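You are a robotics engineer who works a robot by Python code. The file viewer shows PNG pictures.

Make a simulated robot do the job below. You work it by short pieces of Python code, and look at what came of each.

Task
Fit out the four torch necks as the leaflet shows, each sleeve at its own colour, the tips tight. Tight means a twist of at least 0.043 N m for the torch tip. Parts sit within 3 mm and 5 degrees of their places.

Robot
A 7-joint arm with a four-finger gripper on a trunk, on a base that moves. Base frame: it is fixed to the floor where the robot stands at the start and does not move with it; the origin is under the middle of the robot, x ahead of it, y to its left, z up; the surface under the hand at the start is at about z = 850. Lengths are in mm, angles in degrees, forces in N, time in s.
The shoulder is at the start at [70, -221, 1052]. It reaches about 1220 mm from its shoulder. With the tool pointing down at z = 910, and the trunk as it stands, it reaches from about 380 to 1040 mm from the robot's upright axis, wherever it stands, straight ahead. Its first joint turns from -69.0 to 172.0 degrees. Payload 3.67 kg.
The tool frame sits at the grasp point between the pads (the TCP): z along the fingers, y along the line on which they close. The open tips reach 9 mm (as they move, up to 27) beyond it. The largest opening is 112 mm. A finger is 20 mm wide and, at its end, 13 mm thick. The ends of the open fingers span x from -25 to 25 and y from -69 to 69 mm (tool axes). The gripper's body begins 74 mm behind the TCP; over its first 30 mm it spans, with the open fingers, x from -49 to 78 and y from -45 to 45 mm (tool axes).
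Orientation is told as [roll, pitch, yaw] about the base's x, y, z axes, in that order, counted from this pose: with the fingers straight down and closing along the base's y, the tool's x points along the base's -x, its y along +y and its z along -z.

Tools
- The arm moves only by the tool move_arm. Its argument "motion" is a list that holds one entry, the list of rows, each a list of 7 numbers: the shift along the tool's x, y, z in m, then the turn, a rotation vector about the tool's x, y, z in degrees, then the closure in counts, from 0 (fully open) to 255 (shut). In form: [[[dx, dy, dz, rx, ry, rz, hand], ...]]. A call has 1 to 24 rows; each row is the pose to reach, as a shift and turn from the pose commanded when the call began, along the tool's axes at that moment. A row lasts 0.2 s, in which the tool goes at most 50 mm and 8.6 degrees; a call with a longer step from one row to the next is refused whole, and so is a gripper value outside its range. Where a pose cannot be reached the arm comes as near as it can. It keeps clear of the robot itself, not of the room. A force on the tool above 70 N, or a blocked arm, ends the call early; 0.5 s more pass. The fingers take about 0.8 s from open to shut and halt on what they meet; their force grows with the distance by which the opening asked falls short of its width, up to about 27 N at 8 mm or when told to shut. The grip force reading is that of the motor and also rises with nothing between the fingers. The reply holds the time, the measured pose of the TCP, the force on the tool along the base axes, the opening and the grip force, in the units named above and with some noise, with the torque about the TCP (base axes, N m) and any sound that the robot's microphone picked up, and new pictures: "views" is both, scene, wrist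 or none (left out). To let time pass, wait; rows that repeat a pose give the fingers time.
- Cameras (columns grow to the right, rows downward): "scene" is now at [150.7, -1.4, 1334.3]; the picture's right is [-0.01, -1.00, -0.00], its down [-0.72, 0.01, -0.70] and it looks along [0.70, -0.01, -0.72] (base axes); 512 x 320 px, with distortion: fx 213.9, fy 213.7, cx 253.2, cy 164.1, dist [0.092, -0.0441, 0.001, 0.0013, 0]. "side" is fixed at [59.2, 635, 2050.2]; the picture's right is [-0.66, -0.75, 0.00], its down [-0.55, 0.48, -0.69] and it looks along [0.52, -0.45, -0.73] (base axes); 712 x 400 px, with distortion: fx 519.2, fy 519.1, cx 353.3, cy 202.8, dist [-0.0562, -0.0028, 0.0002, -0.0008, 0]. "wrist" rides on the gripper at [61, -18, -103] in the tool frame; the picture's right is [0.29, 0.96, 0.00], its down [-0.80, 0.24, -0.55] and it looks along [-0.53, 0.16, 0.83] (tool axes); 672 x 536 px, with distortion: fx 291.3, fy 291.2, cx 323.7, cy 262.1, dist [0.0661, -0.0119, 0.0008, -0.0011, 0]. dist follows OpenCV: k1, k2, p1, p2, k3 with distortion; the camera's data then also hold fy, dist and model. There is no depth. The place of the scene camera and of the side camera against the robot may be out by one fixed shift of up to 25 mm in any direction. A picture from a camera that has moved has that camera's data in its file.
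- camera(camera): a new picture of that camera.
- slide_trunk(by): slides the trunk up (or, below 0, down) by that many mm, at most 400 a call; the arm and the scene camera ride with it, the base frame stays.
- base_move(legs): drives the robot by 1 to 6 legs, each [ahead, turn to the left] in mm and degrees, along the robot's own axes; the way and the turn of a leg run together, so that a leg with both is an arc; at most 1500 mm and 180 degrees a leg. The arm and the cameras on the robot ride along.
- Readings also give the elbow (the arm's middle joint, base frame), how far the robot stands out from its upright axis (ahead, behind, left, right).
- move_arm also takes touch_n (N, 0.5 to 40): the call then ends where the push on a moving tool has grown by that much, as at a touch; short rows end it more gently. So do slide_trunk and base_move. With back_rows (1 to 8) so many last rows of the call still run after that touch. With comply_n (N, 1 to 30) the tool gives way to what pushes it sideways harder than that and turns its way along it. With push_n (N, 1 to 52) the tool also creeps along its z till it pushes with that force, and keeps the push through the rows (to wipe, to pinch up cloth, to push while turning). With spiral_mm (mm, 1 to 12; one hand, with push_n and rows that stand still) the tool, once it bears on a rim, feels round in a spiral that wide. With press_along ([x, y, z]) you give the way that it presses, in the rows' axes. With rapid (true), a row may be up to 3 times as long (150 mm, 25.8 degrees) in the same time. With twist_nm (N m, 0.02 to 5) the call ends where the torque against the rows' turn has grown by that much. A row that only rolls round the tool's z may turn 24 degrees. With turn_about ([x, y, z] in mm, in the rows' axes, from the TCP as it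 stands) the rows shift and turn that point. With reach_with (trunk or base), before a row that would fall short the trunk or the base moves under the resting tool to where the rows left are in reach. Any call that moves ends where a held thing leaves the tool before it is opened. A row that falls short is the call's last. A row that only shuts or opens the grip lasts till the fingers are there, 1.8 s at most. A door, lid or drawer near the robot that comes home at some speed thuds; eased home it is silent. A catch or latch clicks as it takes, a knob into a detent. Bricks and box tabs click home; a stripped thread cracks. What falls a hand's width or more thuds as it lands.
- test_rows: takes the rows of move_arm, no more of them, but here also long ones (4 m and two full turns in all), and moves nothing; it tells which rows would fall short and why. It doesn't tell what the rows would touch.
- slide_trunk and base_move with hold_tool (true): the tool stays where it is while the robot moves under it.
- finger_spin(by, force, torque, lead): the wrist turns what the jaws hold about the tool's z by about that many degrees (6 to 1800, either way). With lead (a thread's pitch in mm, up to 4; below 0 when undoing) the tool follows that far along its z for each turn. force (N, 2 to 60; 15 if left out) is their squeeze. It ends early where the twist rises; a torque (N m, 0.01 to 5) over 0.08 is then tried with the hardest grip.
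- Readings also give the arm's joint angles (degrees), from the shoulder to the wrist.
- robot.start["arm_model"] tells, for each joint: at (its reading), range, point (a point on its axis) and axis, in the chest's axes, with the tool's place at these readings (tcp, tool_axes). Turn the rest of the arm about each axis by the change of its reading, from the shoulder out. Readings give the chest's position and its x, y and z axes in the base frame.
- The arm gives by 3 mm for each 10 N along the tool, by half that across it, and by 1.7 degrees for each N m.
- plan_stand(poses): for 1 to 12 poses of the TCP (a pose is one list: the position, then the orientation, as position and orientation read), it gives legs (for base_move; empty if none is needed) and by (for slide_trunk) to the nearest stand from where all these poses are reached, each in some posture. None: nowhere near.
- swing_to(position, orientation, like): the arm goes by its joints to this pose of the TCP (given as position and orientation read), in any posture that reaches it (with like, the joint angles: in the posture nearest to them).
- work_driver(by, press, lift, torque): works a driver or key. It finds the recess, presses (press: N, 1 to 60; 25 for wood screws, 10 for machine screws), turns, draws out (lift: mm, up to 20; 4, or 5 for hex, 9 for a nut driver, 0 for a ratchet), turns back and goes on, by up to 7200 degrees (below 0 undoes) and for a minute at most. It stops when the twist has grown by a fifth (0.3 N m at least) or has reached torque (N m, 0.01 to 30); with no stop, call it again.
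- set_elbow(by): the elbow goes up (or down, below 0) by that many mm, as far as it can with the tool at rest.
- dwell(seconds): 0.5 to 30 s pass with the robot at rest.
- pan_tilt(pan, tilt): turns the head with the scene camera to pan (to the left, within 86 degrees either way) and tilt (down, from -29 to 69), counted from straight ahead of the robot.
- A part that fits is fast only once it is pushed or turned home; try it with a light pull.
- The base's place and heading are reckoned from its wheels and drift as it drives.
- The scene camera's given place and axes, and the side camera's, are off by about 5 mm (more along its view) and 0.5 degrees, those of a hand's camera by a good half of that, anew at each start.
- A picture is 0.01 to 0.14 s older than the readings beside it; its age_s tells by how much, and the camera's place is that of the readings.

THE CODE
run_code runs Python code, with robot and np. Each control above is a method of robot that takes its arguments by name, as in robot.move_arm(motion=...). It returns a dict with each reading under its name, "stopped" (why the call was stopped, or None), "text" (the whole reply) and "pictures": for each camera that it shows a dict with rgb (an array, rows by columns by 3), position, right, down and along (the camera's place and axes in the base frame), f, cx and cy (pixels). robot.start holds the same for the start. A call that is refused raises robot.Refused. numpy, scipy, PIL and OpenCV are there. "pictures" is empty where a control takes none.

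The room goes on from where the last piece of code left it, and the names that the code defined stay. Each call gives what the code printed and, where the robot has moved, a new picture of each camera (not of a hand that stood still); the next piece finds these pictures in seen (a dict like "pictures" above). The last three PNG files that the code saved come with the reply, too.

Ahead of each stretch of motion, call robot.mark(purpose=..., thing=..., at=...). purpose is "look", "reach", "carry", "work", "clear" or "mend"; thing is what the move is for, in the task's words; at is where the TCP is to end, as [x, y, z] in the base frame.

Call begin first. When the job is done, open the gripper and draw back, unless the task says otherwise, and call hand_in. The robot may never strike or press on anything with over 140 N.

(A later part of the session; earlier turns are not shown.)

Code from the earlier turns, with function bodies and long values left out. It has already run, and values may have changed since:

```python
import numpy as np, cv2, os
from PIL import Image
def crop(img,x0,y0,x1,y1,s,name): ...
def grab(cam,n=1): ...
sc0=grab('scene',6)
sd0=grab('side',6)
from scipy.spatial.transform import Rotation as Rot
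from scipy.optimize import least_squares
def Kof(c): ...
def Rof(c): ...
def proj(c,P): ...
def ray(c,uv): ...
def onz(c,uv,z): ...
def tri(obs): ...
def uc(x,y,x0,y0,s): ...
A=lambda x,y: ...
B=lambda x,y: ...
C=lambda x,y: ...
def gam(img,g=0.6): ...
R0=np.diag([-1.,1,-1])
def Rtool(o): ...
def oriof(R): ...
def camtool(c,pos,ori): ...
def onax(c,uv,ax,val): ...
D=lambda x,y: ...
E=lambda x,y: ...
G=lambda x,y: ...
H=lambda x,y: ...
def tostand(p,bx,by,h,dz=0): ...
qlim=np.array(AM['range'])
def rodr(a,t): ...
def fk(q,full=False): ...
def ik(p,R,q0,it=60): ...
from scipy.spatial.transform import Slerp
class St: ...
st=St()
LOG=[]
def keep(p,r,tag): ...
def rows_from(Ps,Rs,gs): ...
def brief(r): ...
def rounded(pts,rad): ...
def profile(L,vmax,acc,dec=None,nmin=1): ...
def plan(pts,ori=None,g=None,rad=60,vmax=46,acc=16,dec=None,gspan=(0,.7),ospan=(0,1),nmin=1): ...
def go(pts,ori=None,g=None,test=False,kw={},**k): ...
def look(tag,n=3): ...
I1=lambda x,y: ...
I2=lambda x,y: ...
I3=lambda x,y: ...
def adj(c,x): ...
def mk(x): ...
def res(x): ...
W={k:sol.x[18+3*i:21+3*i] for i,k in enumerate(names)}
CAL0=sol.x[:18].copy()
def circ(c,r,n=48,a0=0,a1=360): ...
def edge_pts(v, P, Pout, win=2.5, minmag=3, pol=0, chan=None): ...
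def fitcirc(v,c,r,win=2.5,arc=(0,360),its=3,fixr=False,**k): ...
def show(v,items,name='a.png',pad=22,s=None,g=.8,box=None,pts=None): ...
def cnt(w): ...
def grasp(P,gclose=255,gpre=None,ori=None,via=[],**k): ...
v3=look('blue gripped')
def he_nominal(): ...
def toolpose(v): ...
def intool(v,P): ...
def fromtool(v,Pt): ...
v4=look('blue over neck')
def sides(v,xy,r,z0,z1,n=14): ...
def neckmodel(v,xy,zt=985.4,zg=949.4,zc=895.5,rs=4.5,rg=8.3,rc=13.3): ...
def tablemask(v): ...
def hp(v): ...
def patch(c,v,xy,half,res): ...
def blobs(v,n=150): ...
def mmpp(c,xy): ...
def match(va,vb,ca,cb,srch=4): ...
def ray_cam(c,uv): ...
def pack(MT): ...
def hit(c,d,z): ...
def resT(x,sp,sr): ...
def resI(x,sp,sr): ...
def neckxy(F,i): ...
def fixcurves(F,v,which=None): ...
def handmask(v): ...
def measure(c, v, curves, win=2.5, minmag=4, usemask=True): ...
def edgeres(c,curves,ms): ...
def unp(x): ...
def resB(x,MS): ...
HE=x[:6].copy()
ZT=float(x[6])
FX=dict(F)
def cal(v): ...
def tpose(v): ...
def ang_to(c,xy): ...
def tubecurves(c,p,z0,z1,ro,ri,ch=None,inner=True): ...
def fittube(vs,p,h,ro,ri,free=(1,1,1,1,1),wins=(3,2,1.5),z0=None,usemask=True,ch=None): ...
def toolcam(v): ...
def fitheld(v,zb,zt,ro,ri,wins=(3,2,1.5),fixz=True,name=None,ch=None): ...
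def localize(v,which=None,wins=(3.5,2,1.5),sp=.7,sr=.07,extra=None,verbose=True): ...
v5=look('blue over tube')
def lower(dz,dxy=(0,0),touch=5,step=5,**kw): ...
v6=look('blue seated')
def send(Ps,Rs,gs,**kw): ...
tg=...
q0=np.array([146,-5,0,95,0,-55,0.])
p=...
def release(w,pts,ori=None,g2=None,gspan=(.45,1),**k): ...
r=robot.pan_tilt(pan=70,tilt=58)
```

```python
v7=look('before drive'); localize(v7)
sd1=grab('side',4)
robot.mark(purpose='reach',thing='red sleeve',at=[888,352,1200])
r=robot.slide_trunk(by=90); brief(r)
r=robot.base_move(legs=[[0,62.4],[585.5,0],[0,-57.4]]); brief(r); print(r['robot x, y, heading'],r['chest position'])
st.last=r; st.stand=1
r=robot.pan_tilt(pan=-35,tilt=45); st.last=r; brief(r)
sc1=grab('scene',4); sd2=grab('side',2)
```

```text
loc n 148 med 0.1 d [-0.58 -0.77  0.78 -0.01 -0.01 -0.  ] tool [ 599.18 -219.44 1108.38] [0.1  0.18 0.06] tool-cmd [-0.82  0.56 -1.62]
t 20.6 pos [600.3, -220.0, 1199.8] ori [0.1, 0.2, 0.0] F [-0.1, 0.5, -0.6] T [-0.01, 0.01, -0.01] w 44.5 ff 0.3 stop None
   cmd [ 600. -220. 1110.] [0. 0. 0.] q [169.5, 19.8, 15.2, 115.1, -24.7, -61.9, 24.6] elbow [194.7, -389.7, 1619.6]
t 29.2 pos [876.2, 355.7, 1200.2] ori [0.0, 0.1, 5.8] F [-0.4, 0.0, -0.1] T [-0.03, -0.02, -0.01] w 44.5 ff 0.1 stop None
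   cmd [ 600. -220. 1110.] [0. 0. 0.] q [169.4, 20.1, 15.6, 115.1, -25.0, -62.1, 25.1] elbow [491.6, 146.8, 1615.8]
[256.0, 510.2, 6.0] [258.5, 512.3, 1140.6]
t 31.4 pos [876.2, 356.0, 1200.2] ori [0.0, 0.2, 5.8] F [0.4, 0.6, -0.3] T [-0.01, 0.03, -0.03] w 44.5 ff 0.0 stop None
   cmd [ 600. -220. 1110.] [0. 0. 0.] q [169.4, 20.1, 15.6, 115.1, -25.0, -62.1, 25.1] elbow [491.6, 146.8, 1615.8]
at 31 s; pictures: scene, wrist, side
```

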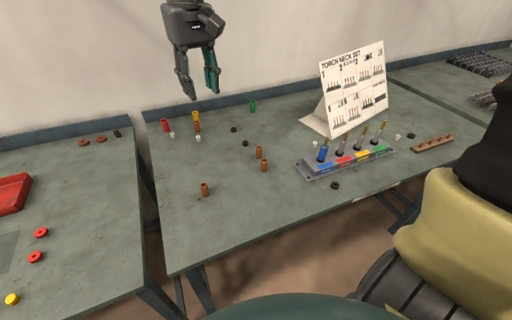

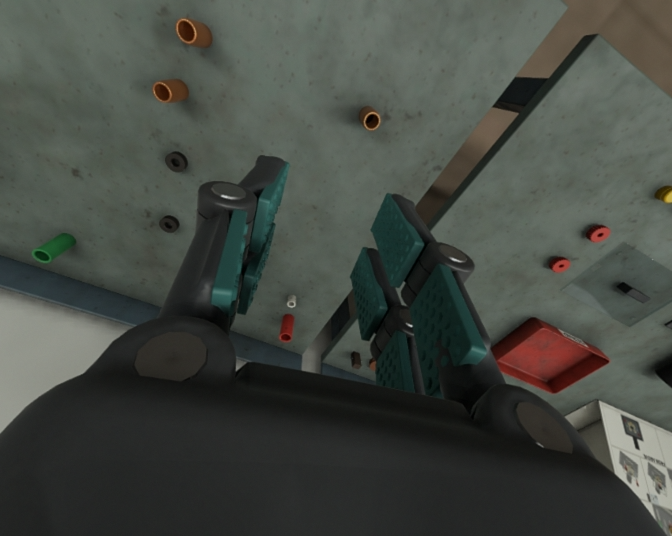

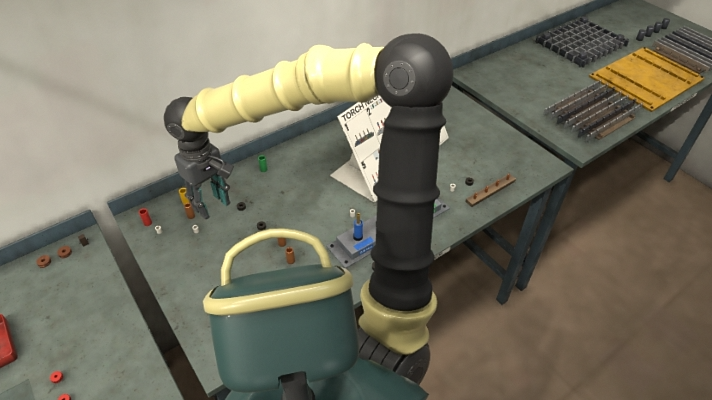

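```python
st.P=np.array([876.2,355.85,1200.2]); st.R=Rtool([0.0,0.0,5.8])
v8=look('after drive'); c8=cal(v8)
p,R=tpose(v8); print(p,oriof(R))
HH={'red':54,'yel':54,'grn':54,'n':49,'k':12,'w':20}
def top(k): return ZT+HH.get(k,HH.get(k[0],0))
pix={'n1':(372.5,121),'n2':(187,29.5),'n3':(164,91),'k2':(176,162),'k1':(168.5,224.5),'grn':(41,256),'w1':(291.5,304),'red':(285.5,338)}
old={'n1':[854,403.5],'n2':[855.1,181.4]}
a=[];b=[]
for k,uv in pix.items():
    q=onz(c8,uv,top(k))[:2]; o=np.array(old.get(k,W[k][:2]-[.7,1.5])); a.append(o);b.append(q); print(k,o,q,q-o)
a=np.array(a);b=np.array(b)
def rig(x,P): 
    c_,s_=np.cos(np.radians(x[2])),np.sin(np.radians(x[2])); P=np.array(P)[...,:2]-[900,100]
    return P@np.array([[c_,s_],[-s_,c_]])+[900,100]+x[:2]
s=least_squares(lambda x:(rig(x,a)-b).ravel(),[0,0,0],loss='soft_l1'); print(s.x,s.fun); XR=s.x
crop(gam(v8['rgb'],.8),20,0,400,360,3,'a.png')
```

```text
[ 875.61  355.62 1201.07] [0.09 0.26 5.88]
n1 [854.  403.5] [844.66 409.88] [-9.34  6.38]
n2 [855.1 181.4] [845.65 187.4 ] [-9.45  6.  ]
n3 [923.12 163.83] [913.07 170.01] [-10.05   6.19]
k2 [1016.73  172.59] [1006.66  178.78] [-10.07   6.19]
k1 [1125.6   174.65] [1114.72  179.94] [-10.88   5.28]
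grn [1223.82   23.3 ] [1216.21   26.38] [-7.61  3.07]
w1 [1204.82  417.77] [1195.86  421.5 ] [-8.96  3.73]
red [1260.92  428.41] [1254.07  432.72] [-6.85  4.31]
[-10.23   6.04  -0.31] [ 0.75 -0.09 -0.34  0.29  0.16 -0.27  0.23 -0.78  1.05 -0.46 -3.03  1.22  0.44  0.66 -1.61 -0.22]
at 31 s; pictures: a.png
```

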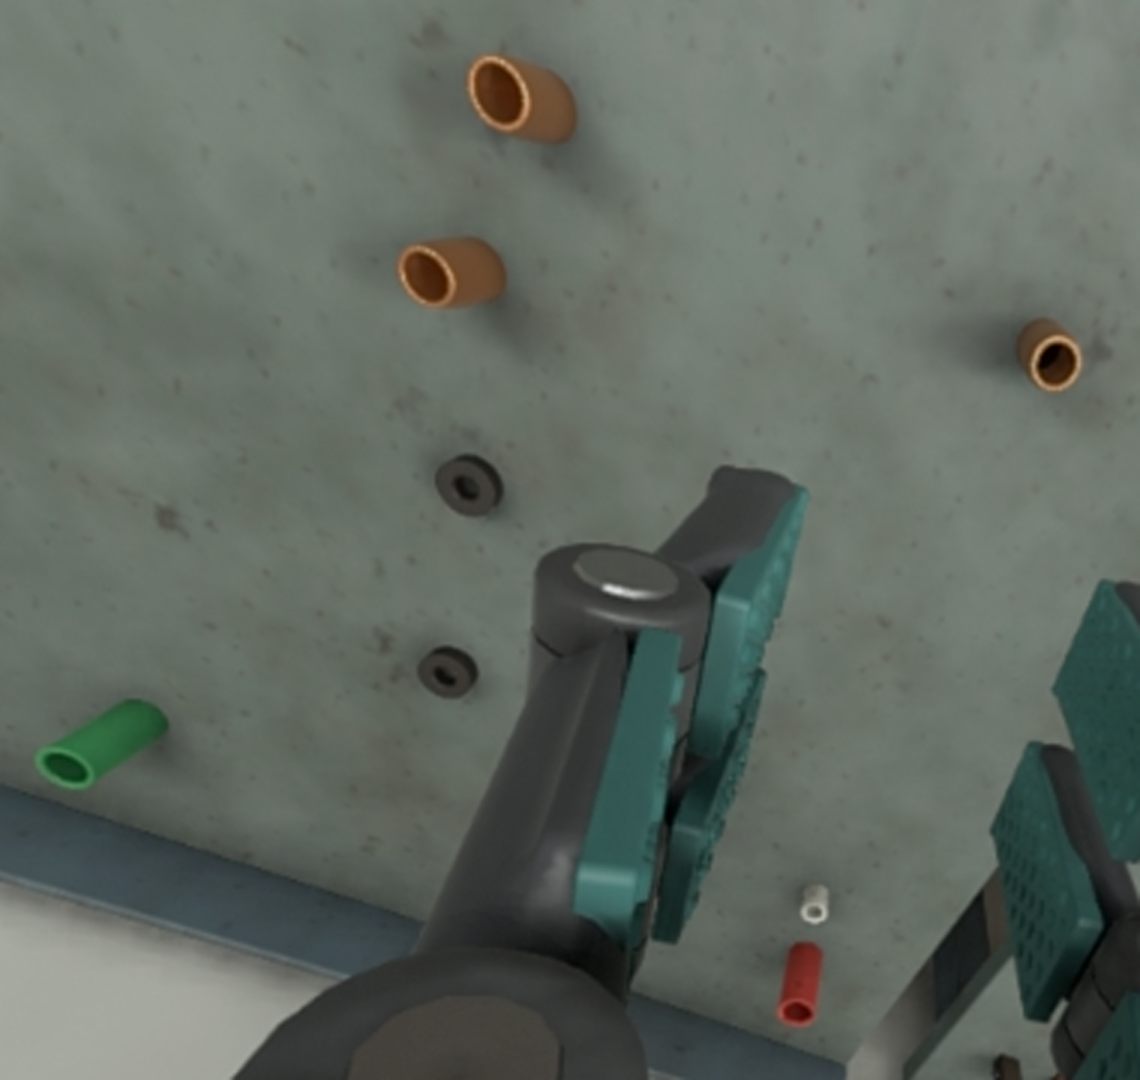

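```python
W0={k:v.copy() for k,v in W.items()}; FX0=dict(FX)
M={}
for k in ['red','yel','grn','n1','n2','n3','n4','w1','w2','w3','w4','k1','k2','k3','k4','t1','t2','t3','t4']:
    M[k]=rig(XR,W0[k][:2]-[.7,1.2])
M['k3']=rig(XR,[676,15.25]); M['k4']=rig(XR,[724.25,-447.4]); M['w4']=rig(XR,[740.1,-380.5])
for k,uv in pix.items(): M[k]=onz(c8,uv,top(k))[:2]
FX['fx'],FX['fy']=rig(XR,[FX0['fx'],FX0['fy']]); FX['phi']=FX0['phi']+XR[2]
print(M,[neckxy(FX,i) for i in range(4)])
scc=adj(sc0,CAL0[:6]); sdc=adj(sd0,CAL0[6:12])
print('rail foot',onz(scc,A(300,112),850),onz(scc,A(1100,148),850),onz(sdc,B(0,437),850),onz(sdc,B(1000,0),850))
print('rail top',tri([(scc,A(262,22)),(sdc,np.array([107.5,202.5]))]))
go([(1253,433,1060),(1253,433,975)],ori=[0,0,0],rad=120,test=True)
robot.mark(purpose='reach',thing='red sleeve',at=[1253,433,906])
r=go([(1240,431,1060),(1253,433,975)],ori=[0,0,0],rad=120,dec=12)
v9=look('above red')
print(fittube([v9],M['red'],54,12.35,9.5,free=(1,1,0,0,0),wins=(8,4,2,1.5),usemask=False))
```

```text
{'red': array([1254.07,  432.72]), 'yel': array([1250.4 ,  298.82]), 'grn': array([1216.21,   26.38]), 'n1': array([844.66, 409.88]), 'n2': array([845.65, 187.4 ]), 'n3': array([913.07, 170.01]), 'n4': array([1189.8 ,  317.99]), 'w1': array([1195.86,  421.5 ]), 'w2': array([1124.82,  336.42]), 'w3': array([860.4 , -58.77]), 'w4': array([ 727.28, -373.59]), 'k1': array([1114.72,  179.94]), 'k2': array([1006.66,  178.78]), 'k3': array([665.32,  22.5 ]), 'k4': array([ 711.07, -440.4 ]), 't1': array([ 647.63, -387.3 ]), 't2': array([ 642.57, -436.88]), 't3': array([ 636.43, -486.18]), 't4': array([ 630.75, -535.6 ])} [array([761.46,   6.58]), array([752.58, -72.73]), array([ 743.7 , -152.05]), array([ 734.83, -231.37])]
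rail foot [1355.27  488.08  850.  ] [1303.34 -121.87  850.  ] [1362.56  478.48  850.  ] [1301.42 -126.2   850.  ]
rail top (array([1359.68,  497.75,  911.28]), [array([-0.,  0.]), array([ 0., -0.])])
13 rows every row is in reach
t 34.8 pos [1252.0, 433.1, 973.7] ori [0.1, 0.0, 0.1] F [-0.1, 0.7, 0.0] T [-0.02, 0.0, 0.03] w 44.5 ff 0.1 stop None
   cmd [1253.  433.  975.] [0. 0. 0.] q [119.2, 7.1, 19.7, 57.1, -22.5, -65.8, 19.3] elbow [821.4, 295.4, 1362.5]
   >> joints allow a turn about the tool's z of: [180.0, -200.0]
(array([1254.08,  432.47,   54.  ,   12.35,    9.5 ]), 70, 0.10941125456622296)
at 35 s; pictures: scene, wrist, side
```

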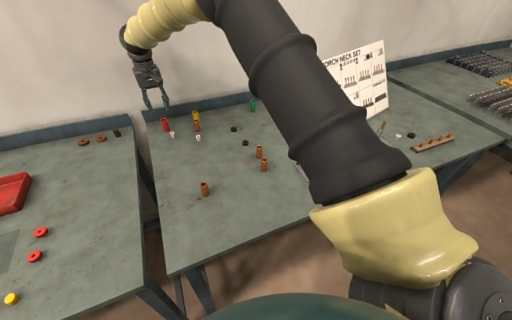

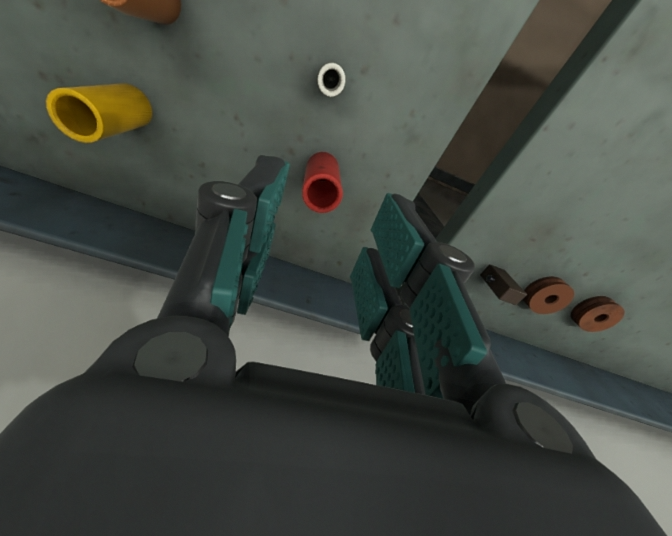

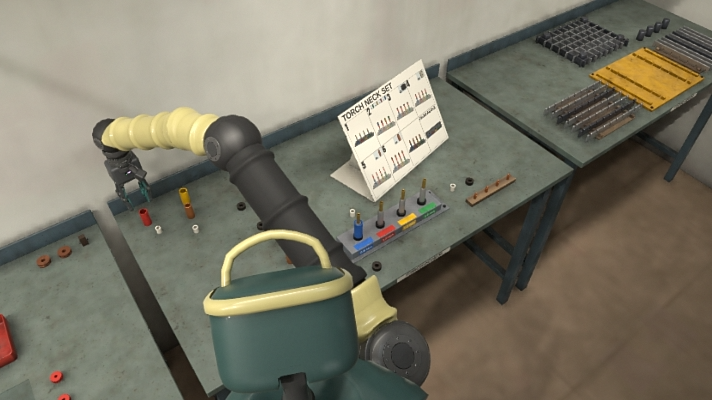

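```python
DIM={'s':(54,12.35,9.5),'k':(12,13.35,6.3),'w':(20,7.9,5.3),'n':(49,11.5,8)}
def kind(k): return 's' if k in('red','yel','grn') else k[0]
def sight(v,k,wins=(8,4,2,1.5),usemask=False,name=None):
    h,ro,ri=DIM[kind(k)]; z,n,med=fittube([v],M[k],h,ro,ri,free=(1,1,0,0,0),wins=wins,usemask=usemask)
    p,R=tpose(v); print(k,'at',z[:2],'moved',z[:2]-M[k],'n',n,'med',round(med,2),'tool',p,'rel',z[:2]-p[:2]); M[k]=z[:2].copy()
    if name: c=cal(v); show(c,[q[2] for q in tubecurves(c,z[:2],ZT,ZT+h,ro,ri)],name)
    return z[:2]-p[:2],p
d,p=sight(v9,'red'); sight(v9,'yel'); sight(v9,'w1')
r=grasp([st.P[0]+d[0],st.P[1]+d[1],st.P[2]+(905.5-p[2])],255,cnt(40))
v10=look('red gripped'); p,R=tpose(v10); print(p,fitheld(v10,ZT-p[2],ZT+54.3-p[2],12.3,9.2,name='a.png',fixz=False))
```

```text
red at [1254.08  432.47] moved [ 0.   -0.25] n 70 med 0.11 tool [1253.16  432.76  974.19] rel [ 0.91 -0.28]
yel at [1252.78  299.34] moved [2.38 0.52] n 70 med 0.2 tool [1253.16  432.76  974.19] rel [  -0.38 -133.41]
w1 at [1197.72  421.17] moved [ 1.86 -0.33] n 70 med 0.18 tool [1253.16  432.76  974.19] rel [-55.45 -11.59]
t 36.6 pos [1252.7, 433.3, 906.1] ori [0.1, 0.1, 0.1] F [-0.4, 0.8, 1.1] T [-0.02, -0.02, -0.01] w 23.1 ff 27.0 stop None
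   cmd [1253.91  432.72  906.31] [0. 0. 0.] q [115.2, 6.7, 18.7, 57.4, -22.4, -61.4, 19.2] elbow [834.8, 300.5, 1327.7]
   >> mean force: [-0.04, 0.05, -0.24]
   >> joints allow a turn about the tool's z of: [180.0, -200.0]
[1253.02  431.18  906.41] (array([-0.92, -0.33,  1.32,  0.25,  2.52]), 60, 0.1237212146871006)
at 37 s; pictures: scene, wrist, side, a.png
```

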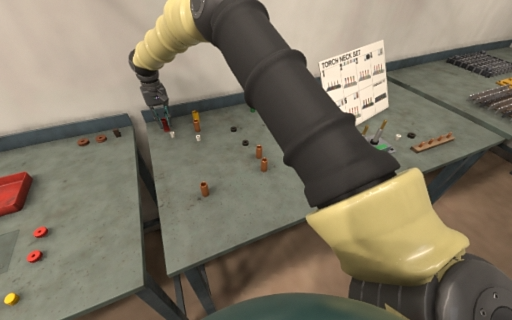

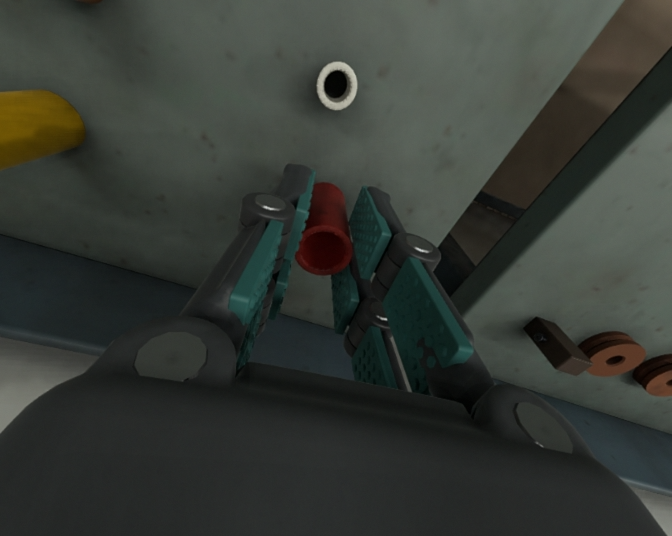

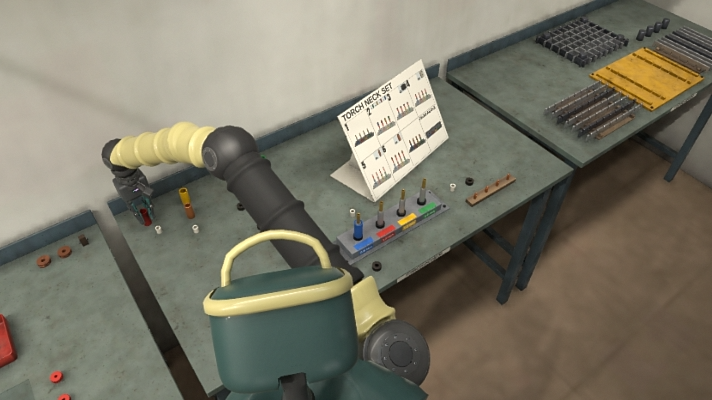

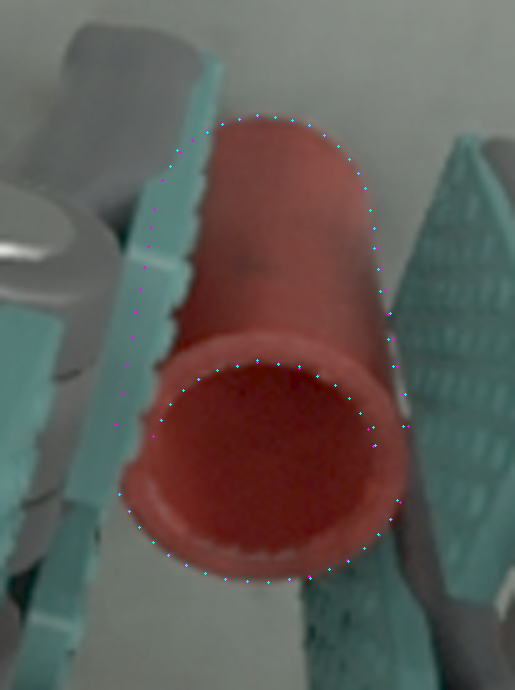

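```python
n=neckxy(FX,1)
path=[(st.P[0],st.P[1],1030),(n[0],n[1],1085),(n[0],n[1],1052)]
go(path,rad=[80,33],test=True,vmax=48)
robot.mark(purpose='carry',thing='red sleeve',at=[n[0],n[1],951])
r=go(path,rad=[80,33],vmax=48,dec=12)
v11=look('red over neck')
c=cal(v11); show(c,[q[2] for q in fixcurves(FX,c)],'a.png',box=(100,0,550,300),s=2)
```

```text
21 rows every row is in reach
t 41.4 pos [750.9, -75.0, 1051.5] ori [0.1, 0.1, 0.1] F [0.4, 0.0, -0.1] T [-0.04, 0.0, -0.04] w 23.1 ff 26.7 stop None
   cmd [ 752.58  -72.73 1052.  ] [0. 0. 0.] q [165.6, 13.9, -47.7, 120.1, 2.5, -40.2, -45.3] elbow [512.8, 163.2, 1617.6]
   >> joints allow a turn about the tool's z of: [280.0, -130.0]
at 41 s; pictures: scene, wrist, side, a.png
```

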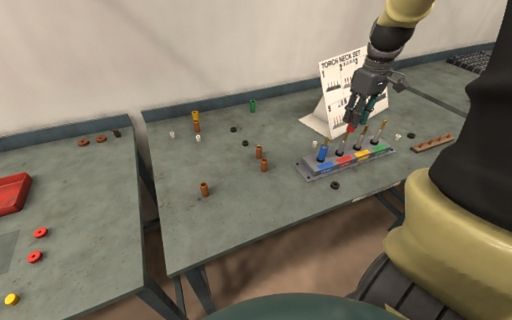

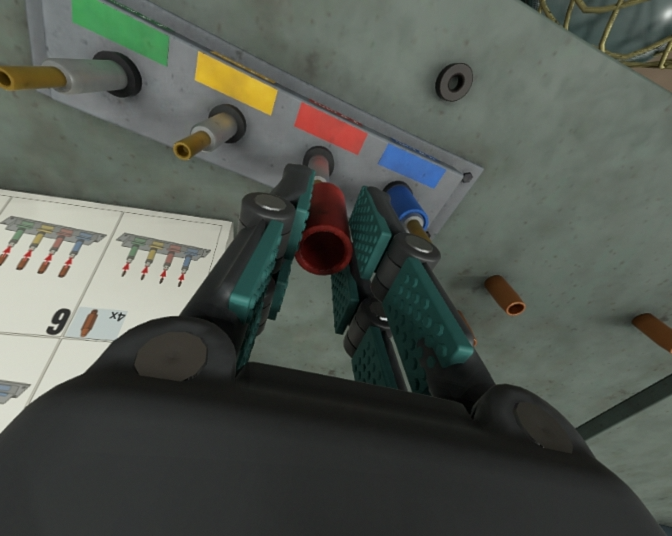

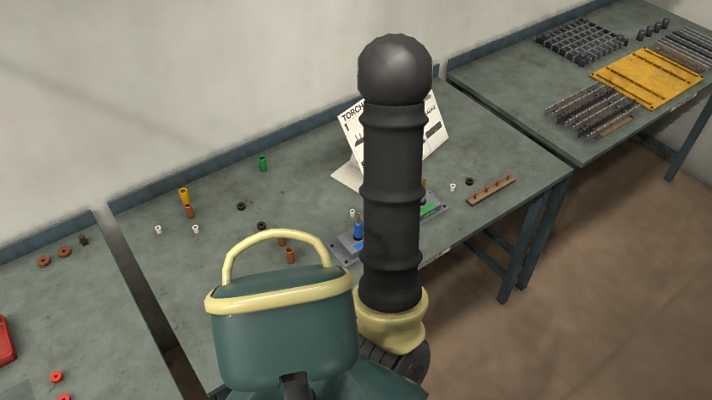

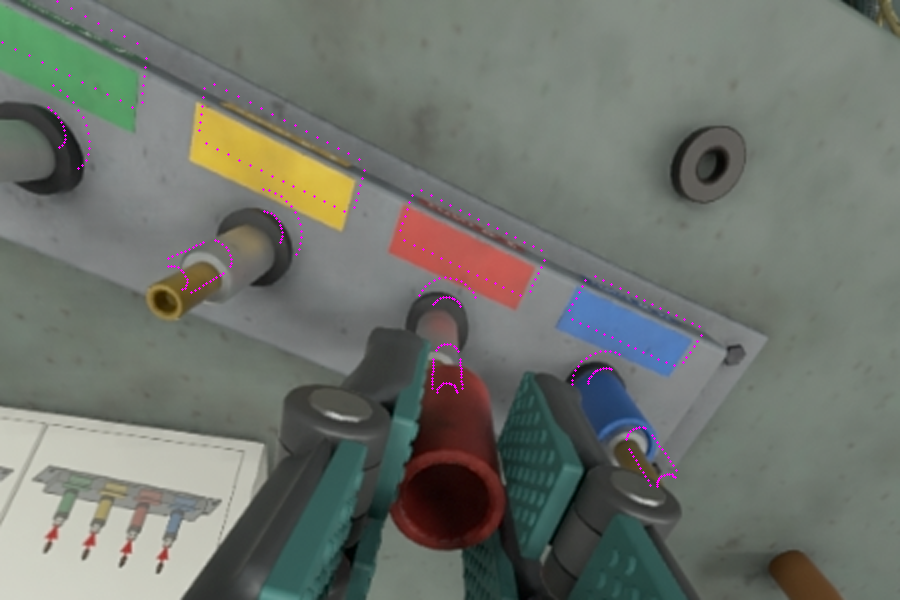

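```python
def refit_fixture(vs,wins=(10,6,3,2,1.5),wh=lambda n,i:n!='greyb'):
    global FX
    y=np.r_[0,0,0,np.concatenate([v.get('d',np.zeros(6)) for v in vs])]
    def un(y):
        F=dict(FX); F['fx']+=y[0];F['fy']+=y[1];F['phi']+=y[2]
        return F,[adj(adj(v,HE),y[3+6*i:9+6*i]) for i,v in enumerate(vs)]
    for w in wins:
        w_=(lambda n,i:n=='lab') if w>4 else wh
        F,cs=un(y); MS=[measure(c,v,fixcurves(F,c,w_),w) for c,v in zip(cs,vs)]
        def f(y):
            F,cs=un(y); return np.concatenate([edgeres(c,fixcurves(F,c,w_),m)/.35 for c,m in zip(cs,MS)]+[y[3:]/np.tile([.6]*3+[.07]*3,len(vs))])
        s=least_squares(f,y,loss='soft_l1',x_scale='jac'); y=s.x
    FX,cs=un(y)
    for i,v in enumerate(vs): v['d']=y[3+6*i:9+6*i].copy(); v['_ms']=MS[i]
    print('shift',y[:3],'n',len(s.fun),'med',np.median(np.abs(s.fun))*.35,y[3:].reshape(-1,6))
refit_fixture([v11]); p,R=tpose(v11); print(p,oriof(R),neckxy(FX,1),FX)
c=cal(v11); show(c,[q[2] for q in fixcurves(FX,c)],'a.png',box=(0,0,500,260),s=2)
def rel_to_neck(v,i,zoff,off=(0,0)):
    p,R=tpose(v); tip=p+R@(R0@np.array([off[0],off[1],-zoff])); d=neckxy(FX,i)-tip[:2]
    print('part end at',tip,'needs',d); return d,tip
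rel_to_neck(v11,1,56.2)
```

```text
shift [ 6.64 -2.58  0.57] n 290 med 0.099169061218838 [[ 0.    0.26 -0.45 -0.05 -0.01 -0.01]]
[ 751.24  -73.24 1051.86] [0.2  0.13 0.16] [758.82 -75.27] {'fx': np.float64(754.7779390711077), 'fy': np.float64(-114.9730302164163), 'phi': np.float64(-5.8154240230321195), 'pitch': np.float64(79.81339014255411), 'zb': np.float64(885.6314591920665), 'zc': np.float64(887.7970510000545), 'zg': np.float64(949.8938907482311), 'zt': np.float64(983.68232669105), 'rc': np.float64(13.889774057546887), 'rg': np.float64(6.660616520696162), 'rs': np.float64(4.703527274638303), 'rm': np.float64(3.056007597224569), 'l0': np.float64(-37.91875005656245), 'l1': np.float64(-18.952320226960854), 'lw': np.float64(29.993504972854822)}
part end at [751.11 -73.04 995.66] needs [ 7.71 -2.23]
at 41 s; pictures: a.png
```

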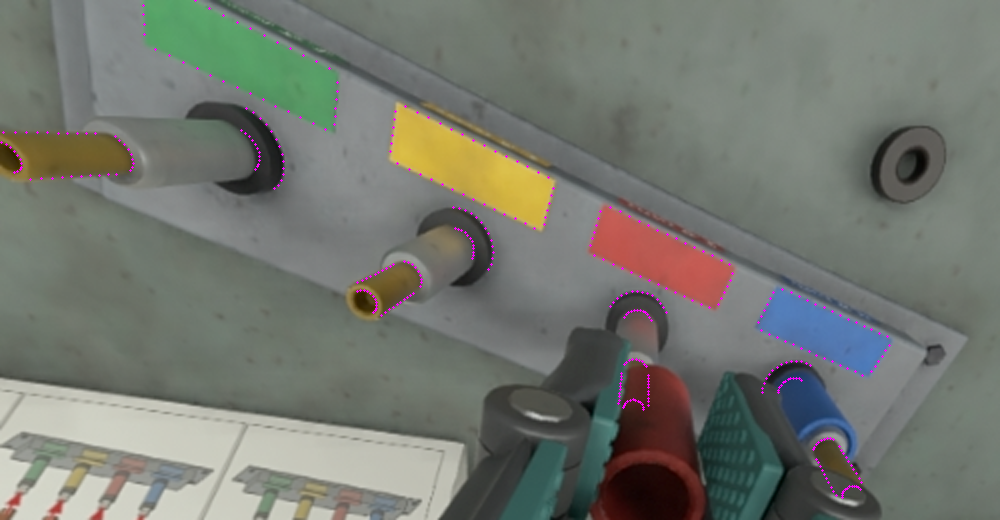

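```python
def slide_on(d,dz,first=4,touch=5,step=5,**kw):
    P0=st.P.copy(); P1=P0+[d[0],d[1],-first]; Ps=[]
    m=int(np.ceil(np.linalg.norm(P1-P0)/step))
    Ps+=[P0+(P1-P0)*(i+1)/m for i in range(m)]
    n=int(min(24-m,max(1,np.ceil((dz-first)/step))))
    Ps+=[P1+[0,0,-(dz-first)*(i+1)/n] for i in range(n)]
    return send(Ps,[st.R]*len(Ps),[st.g]*len(Ps),touch_n=touch,**kw)
d,tip=rel_to_neck(v11,1,56.2)
r=slide_on(d,tip[2]-894.6+3)
v12=look('red seated'); localize(v12); rel_to_neck(v12,1,56.2)
crop(gam(v12['rgb'],.6),270,150,390,330,5,'a.png')
```

```text
part end at [751.11 -73.04 995.66] needs [ 7.71 -2.23]
t 44.5 pos [758.1, -75.9, 1004.6] ori [0.1, 0.1, 0.1] F [-0.7, -0.2, 0.7] T [-0.01, 0.03, -0.02] w 23.1 ff 26.9 stop stopped in row 13: the force on the tool changed by as much as was asked; the commanded pose now lies on the row's line, as far along as the tool got
   cmd [ 760.29  -74.96 1004.6 ] [0. 0. 0.] q [160.9, 16.2, -46.9, 120.4, 5.8, -35.3, -47.8] elbow [550.4, 147.7, 1596.7]
   >> joints allow a turn about the tool's z of: [270.0, -140.0]
   >> stopped in row 13: the force on the tool changed by as much as was asked; the commanded pose now lies on the row's line, as far along as the tool got
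loc n 225 med 0.1 d [ 1.19  0.33  1.58 -0.03  0.02  0.03] tool [ 759.71  -74.75 1004.83] [0.13 0.19 0.19] tool-cmd [-0.58  0.22  0.23]
part end at [759.53 -74.62 948.63] needs [-0.71 -0.65]
at 44 s; pictures: scene, wrist, side, a.png
```

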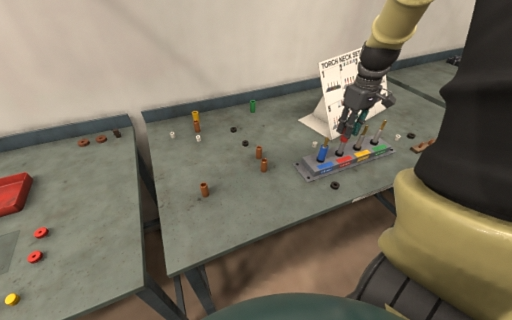

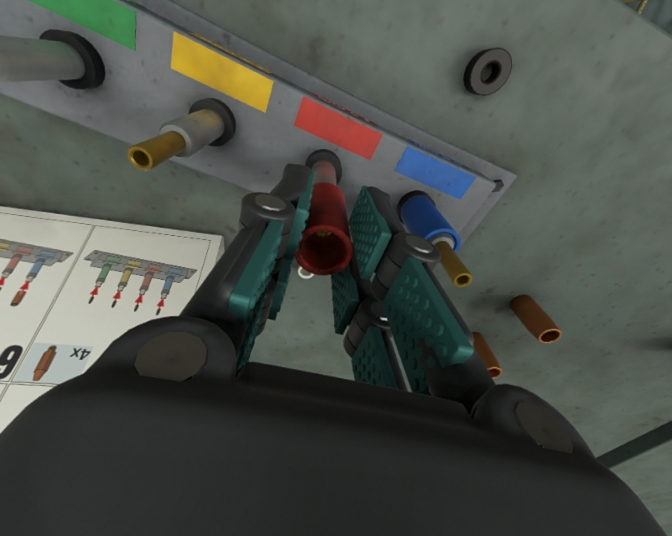

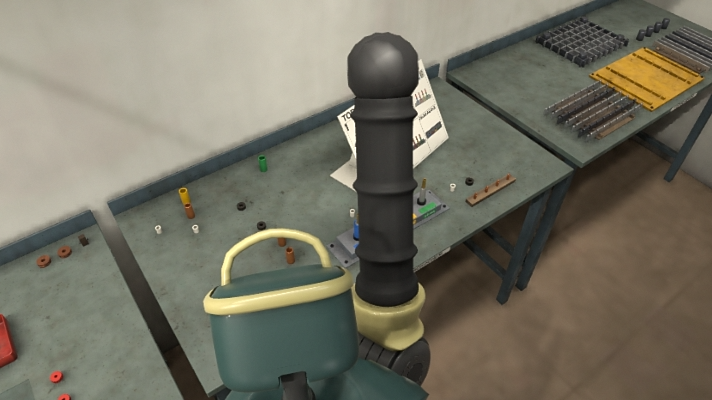

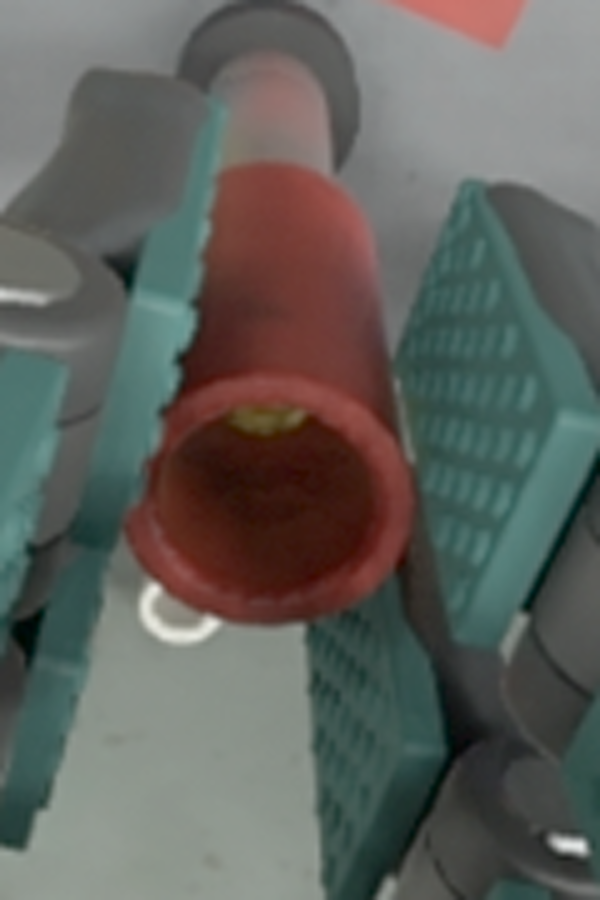

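```python
def heldcurves(c,y,zb,zt,ro,ri,ch=None):
    an=ang_to(c,y[:2]); zb=zb+y[4]; zt=zt+y[4]; top_=np.array(y[:2]); bot=top_+y[2:4]
    cc=lambda xy,z,r,a0,a1,n:(circ(np.r_[xy,z],r,n,an+a0,an+a1),circ(np.r_[xy,z],r+.5,n,an+a0,an+a1))
    out=[('bot',0,*cc(bot,zb,ro,-80,25,16),ch),('top',0,*cc(top_,zt-.3,ro,110,240,20),ch)]
    if ri: out.append(('in',0,*cc(top_,zt,ri,-70,60,16),None))
    for P,Po in sides(c,top_,ro,zb+2,zb+(zt-zb)*.6,12):
        if P[0,1]>top_[1]:
            sh=np.c_[np.outer((zt-P[:,2])/(zt-zb),y[2:4]),0*P[:,0]]; out.append(('side',0,P+sh,Po+sh,ch))
    return out
def fitheld(v,zb,zt,ro,ri,wins=(3,2,1.5),sz=1.0,sxy=.5,name=None,ch=None):
    c=toolcam(v); y=np.zeros(5)
    for w in wins:
        ms=measure(c,v,heldcurves(c,y,zb,zt,ro,ri,ch),w,minmag=1.5,usemask=False)
        s=least_squares(lambda y:np.r_[edgeres(c,heldcurves(c,y,zb,zt,ro,ri,ch),ms)/.4,y[4]/sz,y[2:4]/1.,y[:2]/sxy],y,loss='soft_l1'); y=s.x
    if name: show(c|{'rgb':v['rgb']},[q[2] for q in heldcurves(c,y,zb,zt,ro,ri)],name,pts=np.concatenate([m[1] for m in ms if m]),g=.55)
    print('held top',y[:2],'bottom',y[:2]+y[2:4],'dz',round(y[4],2),'n',len(s.fun),'med',round(float(np.median(np.abs(s.fun))*.4),2))
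    return y
for v in (v3,v4,v5,v10,v11,v12): fitheld(v,-56.2,-2.0,12.3,9.2,name='a.png')
```

```text
held top [-1.35 -0.18] bottom [-0.7  -0.41] dz 2.17 n 68 med 0.17
held top [-1.72 -0.23] bottom [-0.78 -0.4 ] dz 2.66 n 68 med 0.11
held top [-1.76 -0.2 ] bottom [-0.76 -0.42] dz 2.72 n 68 med 0.11
held top [-1.26 -0.41] bottom [ 0.08 -0.34] dz 3.34 n 69 med 0.18
held top [-0.92 -0.41] bottom [ 0.21 -0.27] dz 2.7 n 69 med 0.2
held top [-0.76 -0.35] bottom [ 0.32 -0.2 ] dz 2.46 n 66 med 0.19
at 44 s; pictures: a.png
```

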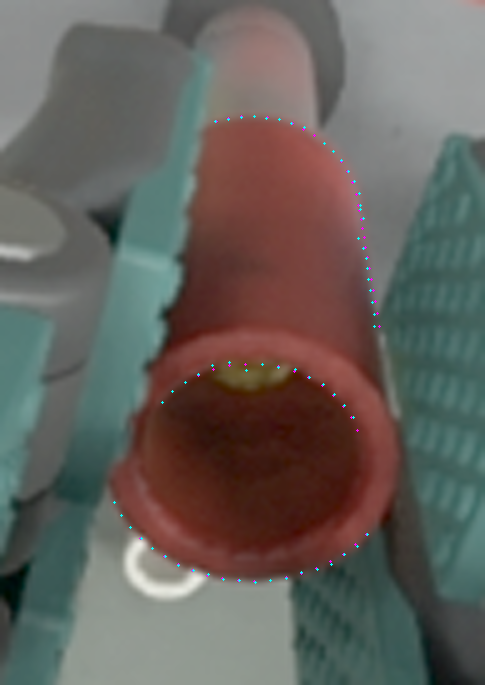

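```python
for v in (v4,v5,v11,v12): y=fitheld(v,-56.2,-2.0,12.4,9.3,sz=.02,sxy=3)
d,tip=rel_to_neck(v12,1,56.2,y[:2]+y[2:4])
r=slide_on(d,tip[2]-894.6+3,first=0.0,touch=6)
v13=look('red seated'); localize(v13); rel_to_neck(v13,1,56.2,y[:2]+y[2:4])
crop(gam(v13['rgb'],.6),270,150,390,330,5,'a.png')
```

```text
held top [-0.13  0.21] bottom [ 0.12 -0.01] dz 0.01 n 68 med 0.2
held top [-0.11  0.21] bottom [0.15 0.01] dz 0.01 n 66 med 0.25
held top [0.73 0.01] bottom [1.14 0.13] dz 0.01 n 69 med 0.31
held top [0.79 0.03] bottom [1.17 0.16] dz 0.0 n 65 med 0.27
part end at [760.7  -74.46 948.62] needs [-1.87 -0.82]
t 47.9 pos [758.2, -76.8, 951.4] ori [0.1, 0.1, 0.1] F [-0.2, -0.1, 0.1] T [-0.04, 0.01, 0.0] w 23.1 ff 27.1 stop stopped in row 13: the force on the tool changed by as much as was asked; the commanded pose now lies on the row's line, as far along as the tool got
   cmd [758.42 -75.78 951.4 ] [0. 0. 0.] q [157.6, 20.2, -45.4, 121.2, 5.7, -29.4, -47.9] elbow [578.2, 119.1, 1573.6]
   >> joints allow a turn about the tool's z of: [270.0, -150.0]
   >> stopped in row 13: the force on the tool changed by as much as was asked; the commanded pose now lies on the row's line, as far along as the tool got
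loc n 228 med 0.11 d [ 1.69  0.74  0.04 -0.03  0.01  0.01] tool [758.2  -75.32 951.7 ] [0.14 0.12 0.18] tool-cmd [-0.22  0.46  0.3 ]
part end at [759.25 -75.02 895.5 ] needs [-0.43 -0.25]
at 48 s; pictures: scene, wrist, side, a.png
```

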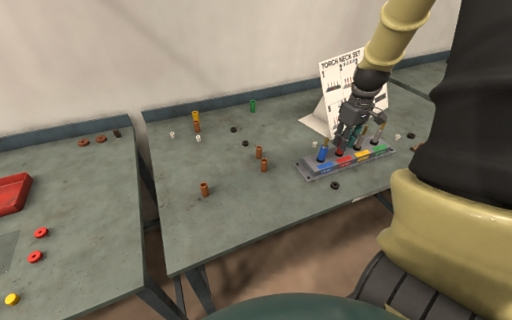

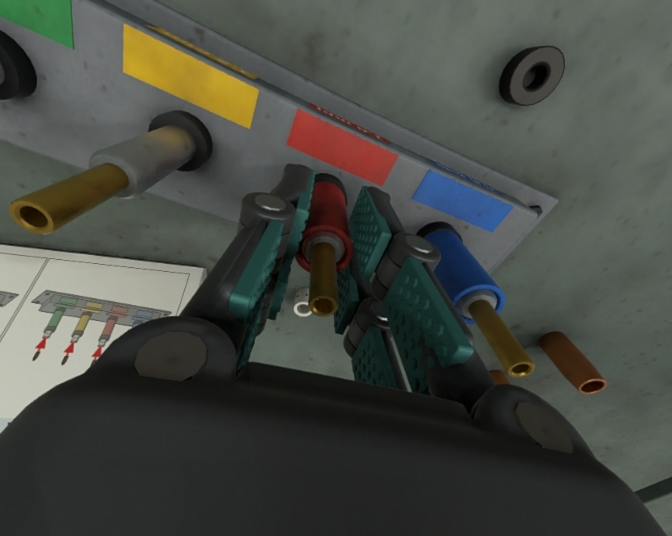

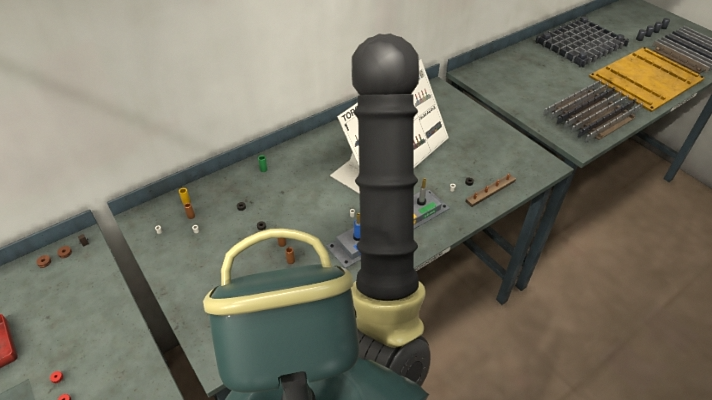

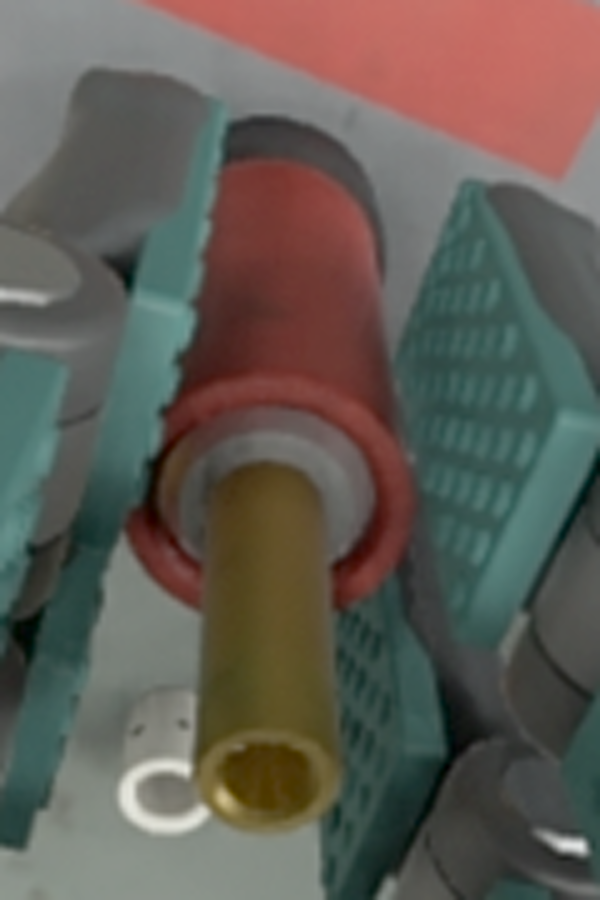

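```python
refit_fixture([v11,v12,v13],wins=(2,1.5))
def leave_to(w,k,zstop,zup=1075,via=[],ori=None,g2=None,zin=None,thing=None,at=None,rad=None,xy=None):
    t=M[k] if xy is None else np.array(xy); zin=zin or zstop+75
    pts=[(st.P[0],st.P[1],zup)]+via+[(t[0],t[1],zin),(t[0],t[1],zstop)]
    return release(w,pts,ori,g2,rad=rad or [55]+[120]*len(via)+[70],vmax=48,acc=18,dec=14)
robot.mark(purpose='reach',thing='yellow sleeve',at=[*M['yel'],906])
r=leave_to(46,'yel',975)
v14=look('above yellow'); d,p=sight(v14,'yel',name='a.png')
```

```text
shift [-0.14 -1.21 -0.  ] n 755 med 0.09962378976058399 [[-1.07 -0.13 -0.73 -0.05 -0.01 -0.01]
 [ 0.11 -0.08  1.3  -0.03  0.02  0.03]
 [ 0.58  0.34 -0.22 -0.03  0.02  0.01]]
t 52.7 pos [1252.9, 299.6, 972.7] ori [0.2, 0.1, 0.1] F [0.4, -0.2, 0.0] T [0.01, 0.02, 0.01] w 45.0 ff 0.0 stop None
   cmd [1252.78  299.34  975.  ] [0. 0. 0.] q [120.3, -3.9, -20.0, 59.7, 21.5, -64.2, -11.1] elbow [810.3, 370.4, 1371.2]
   >> joints allow a turn about the tool's z of: [200.0, -190.0]
yel at [1252.28  298.95] moved [-0.5 -0.4] n 70 med 0.2 tool [1253.25  298.31  971.18] rel [-0.97  0.64]
at 53 s; pictures: scene, wrist, side, a.png
```

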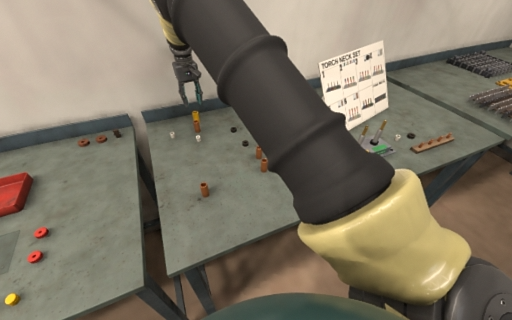

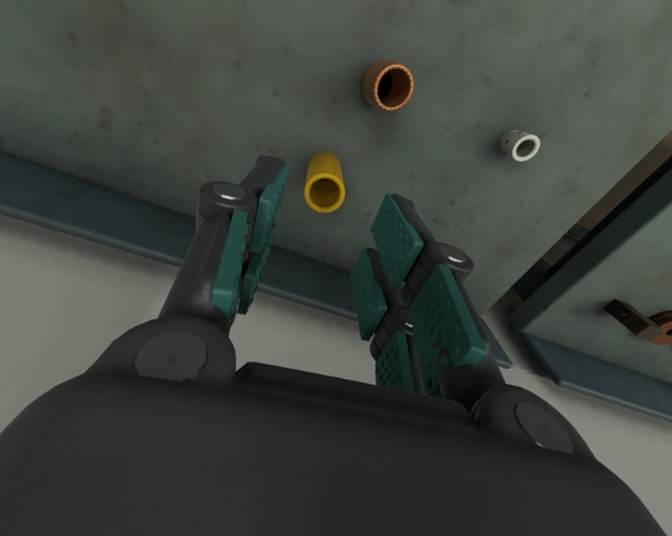

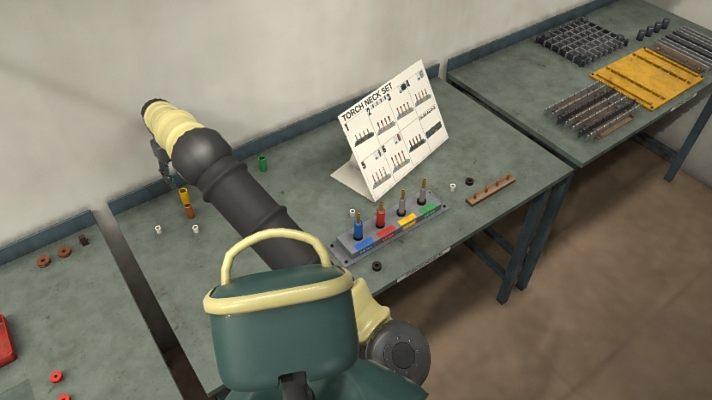

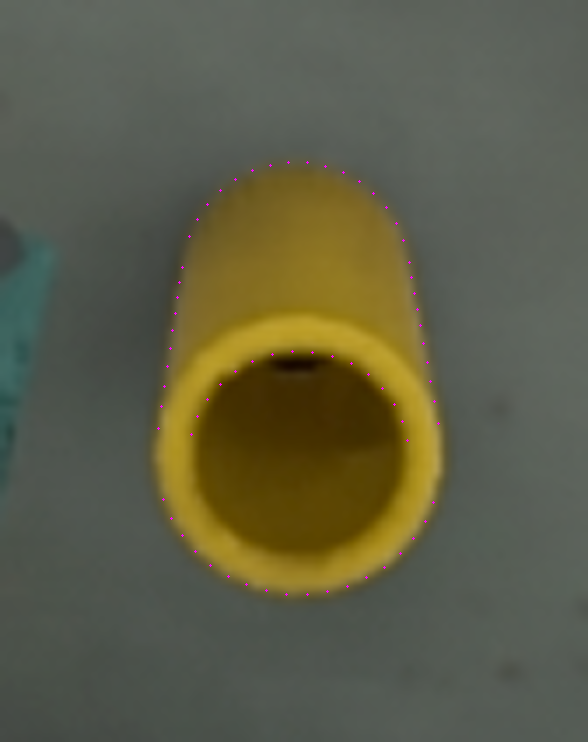

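```python
def zmeas(v): return 0.5*(tpose(v)[0][2]+v['pos'][2])
r=grasp([st.P[0]+d[0],st.P[1]+d[1],st.P[2]+(906-zmeas(v14))],255,cnt(40))
v15=look('yellow gripped'); zg=zmeas(v15); print(zg)
y=fitheld(v15,ZT-zg,ZT+54.2-zg,12.4,9.3,sz=.02,sxy=3,name='a.png')
def plan2(pts,ori=None,g=None,rad=60,vmax=48.5,acc=18,dec=16,vend=10,Lslow=45,ospan=(0.05,.8)):
    path=rounded([st.P]+list(pts),rad); s=np.r_[0,np.cumsum(np.linalg.norm(np.diff(path,axis=0),axis=1))]; L=s[-1]
    ss=np.linspace(0,L,3000); v=np.minimum(np.minimum(vmax,np.sqrt(2*acc*ss+36)),np.sqrt(vend**2+2*dec*np.maximum(0,L-ss-Lslow)))
    v=np.minimum(v,np.sqrt(2*dec*(L-ss)+16))
    T=np.r_[0,np.cumsum(np.diff(ss)/(0.5*(v[1:]+v[:-1])))]; n=int(np.ceil(T[-1]))
    R1=st.R if ori is None else Rtool(ori); ang=np.degrees(Rot.from_matrix(st.R.T@R1).magnitude())
    while True:
        tt=np.arange(1,n+1)/n; uo=np.clip((tt-ospan[0])/(ospan[1]-ospan[0]),0,1); uo=0.6*uo+0.4*uo*uo*(3-2*uo)
        if (np.diff(np.r_[0,uo])*ang).max()<8.4: break
        n+=1
    u=np.interp(tt*T[-1],T,ss); Ps=np.stack([np.interp(u,s,path[:,k]) for k in range(3)],1)
    Rs=list(Slerp([0,1],Rot.from_matrix([st.R,R1]))(uo).as_matrix())
    return list(Ps),Rs,[st.g if g is None else g]*n
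n=neckxy(FX,2)-(y[:2]+y[2:4])
Ps,Rs,gs=plan2([(st.P[0],st.P[1],1020),(n[0],n[1],1092),(n[0],n[1],1011)],rad=[90,32],Lslow=38)
print(len(Ps)); print(np.array(Ps))
```

```text
t 54.5 pos [1249.7, 298.7, 907.6] ori [0.2, 0.2, 0.1] F [0.0, 0.0, 0.4] T [0.0, 0.01, -0.03] w 22.8 ff 26.4 stop None
   cmd [1251.81  299.98  909.06] [0. 0. 0.] q [116.7, -3.5, -18.8, 60.5, 21.6, -59.7, -11.2] elbow [827.0, 370.0, 1343.7]
   >> mean force: [0.03, 0.0, 0.49]
   >> joints allow a turn about the tool's z of: [200.0, -190.0]
907.746024829858
held top [ 1.1  -0.16] bottom [1.73 0.37] dz 0.01 n 69 med 0.39
23
[[1251.81  299.98  923.3 ]
 [1250.41  298.71  954.3 ]
 [1237.75  287.23  995.74]
 [1209.67  261.76 1022.32]
 [1175.6   230.85 1030.91]
 [1141.03  199.49 1035.86]
 [1106.45  168.12 1040.81]
 [1071.88  136.76 1045.76]
 [1037.31  105.4  1050.71]
 [1002.74   74.04 1055.66]
 [ 968.16   42.68 1060.61]
 [ 933.59   11.32 1065.55]
 [ 899.02  -20.04 1070.5 ]
 [ 864.45  -51.4  1075.45]
 [ 829.88  -82.76 1080.4 ]
 [ 795.3  -114.12 1085.35]
 [ 762.27 -144.09 1088.14]
 [ 749.04 -156.09 1065.12]
 [ 748.86 -156.25 1048.59]
 [ 748.86 -156.25 1038.91]
 [ 748.86 -156.25 1029.23]
 [ 748.86 -156.25 1019.55]
 [ 748.86 -156.25 1011.  ]]
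at 55 s; pictures: scene, wrist, side, a.png
```

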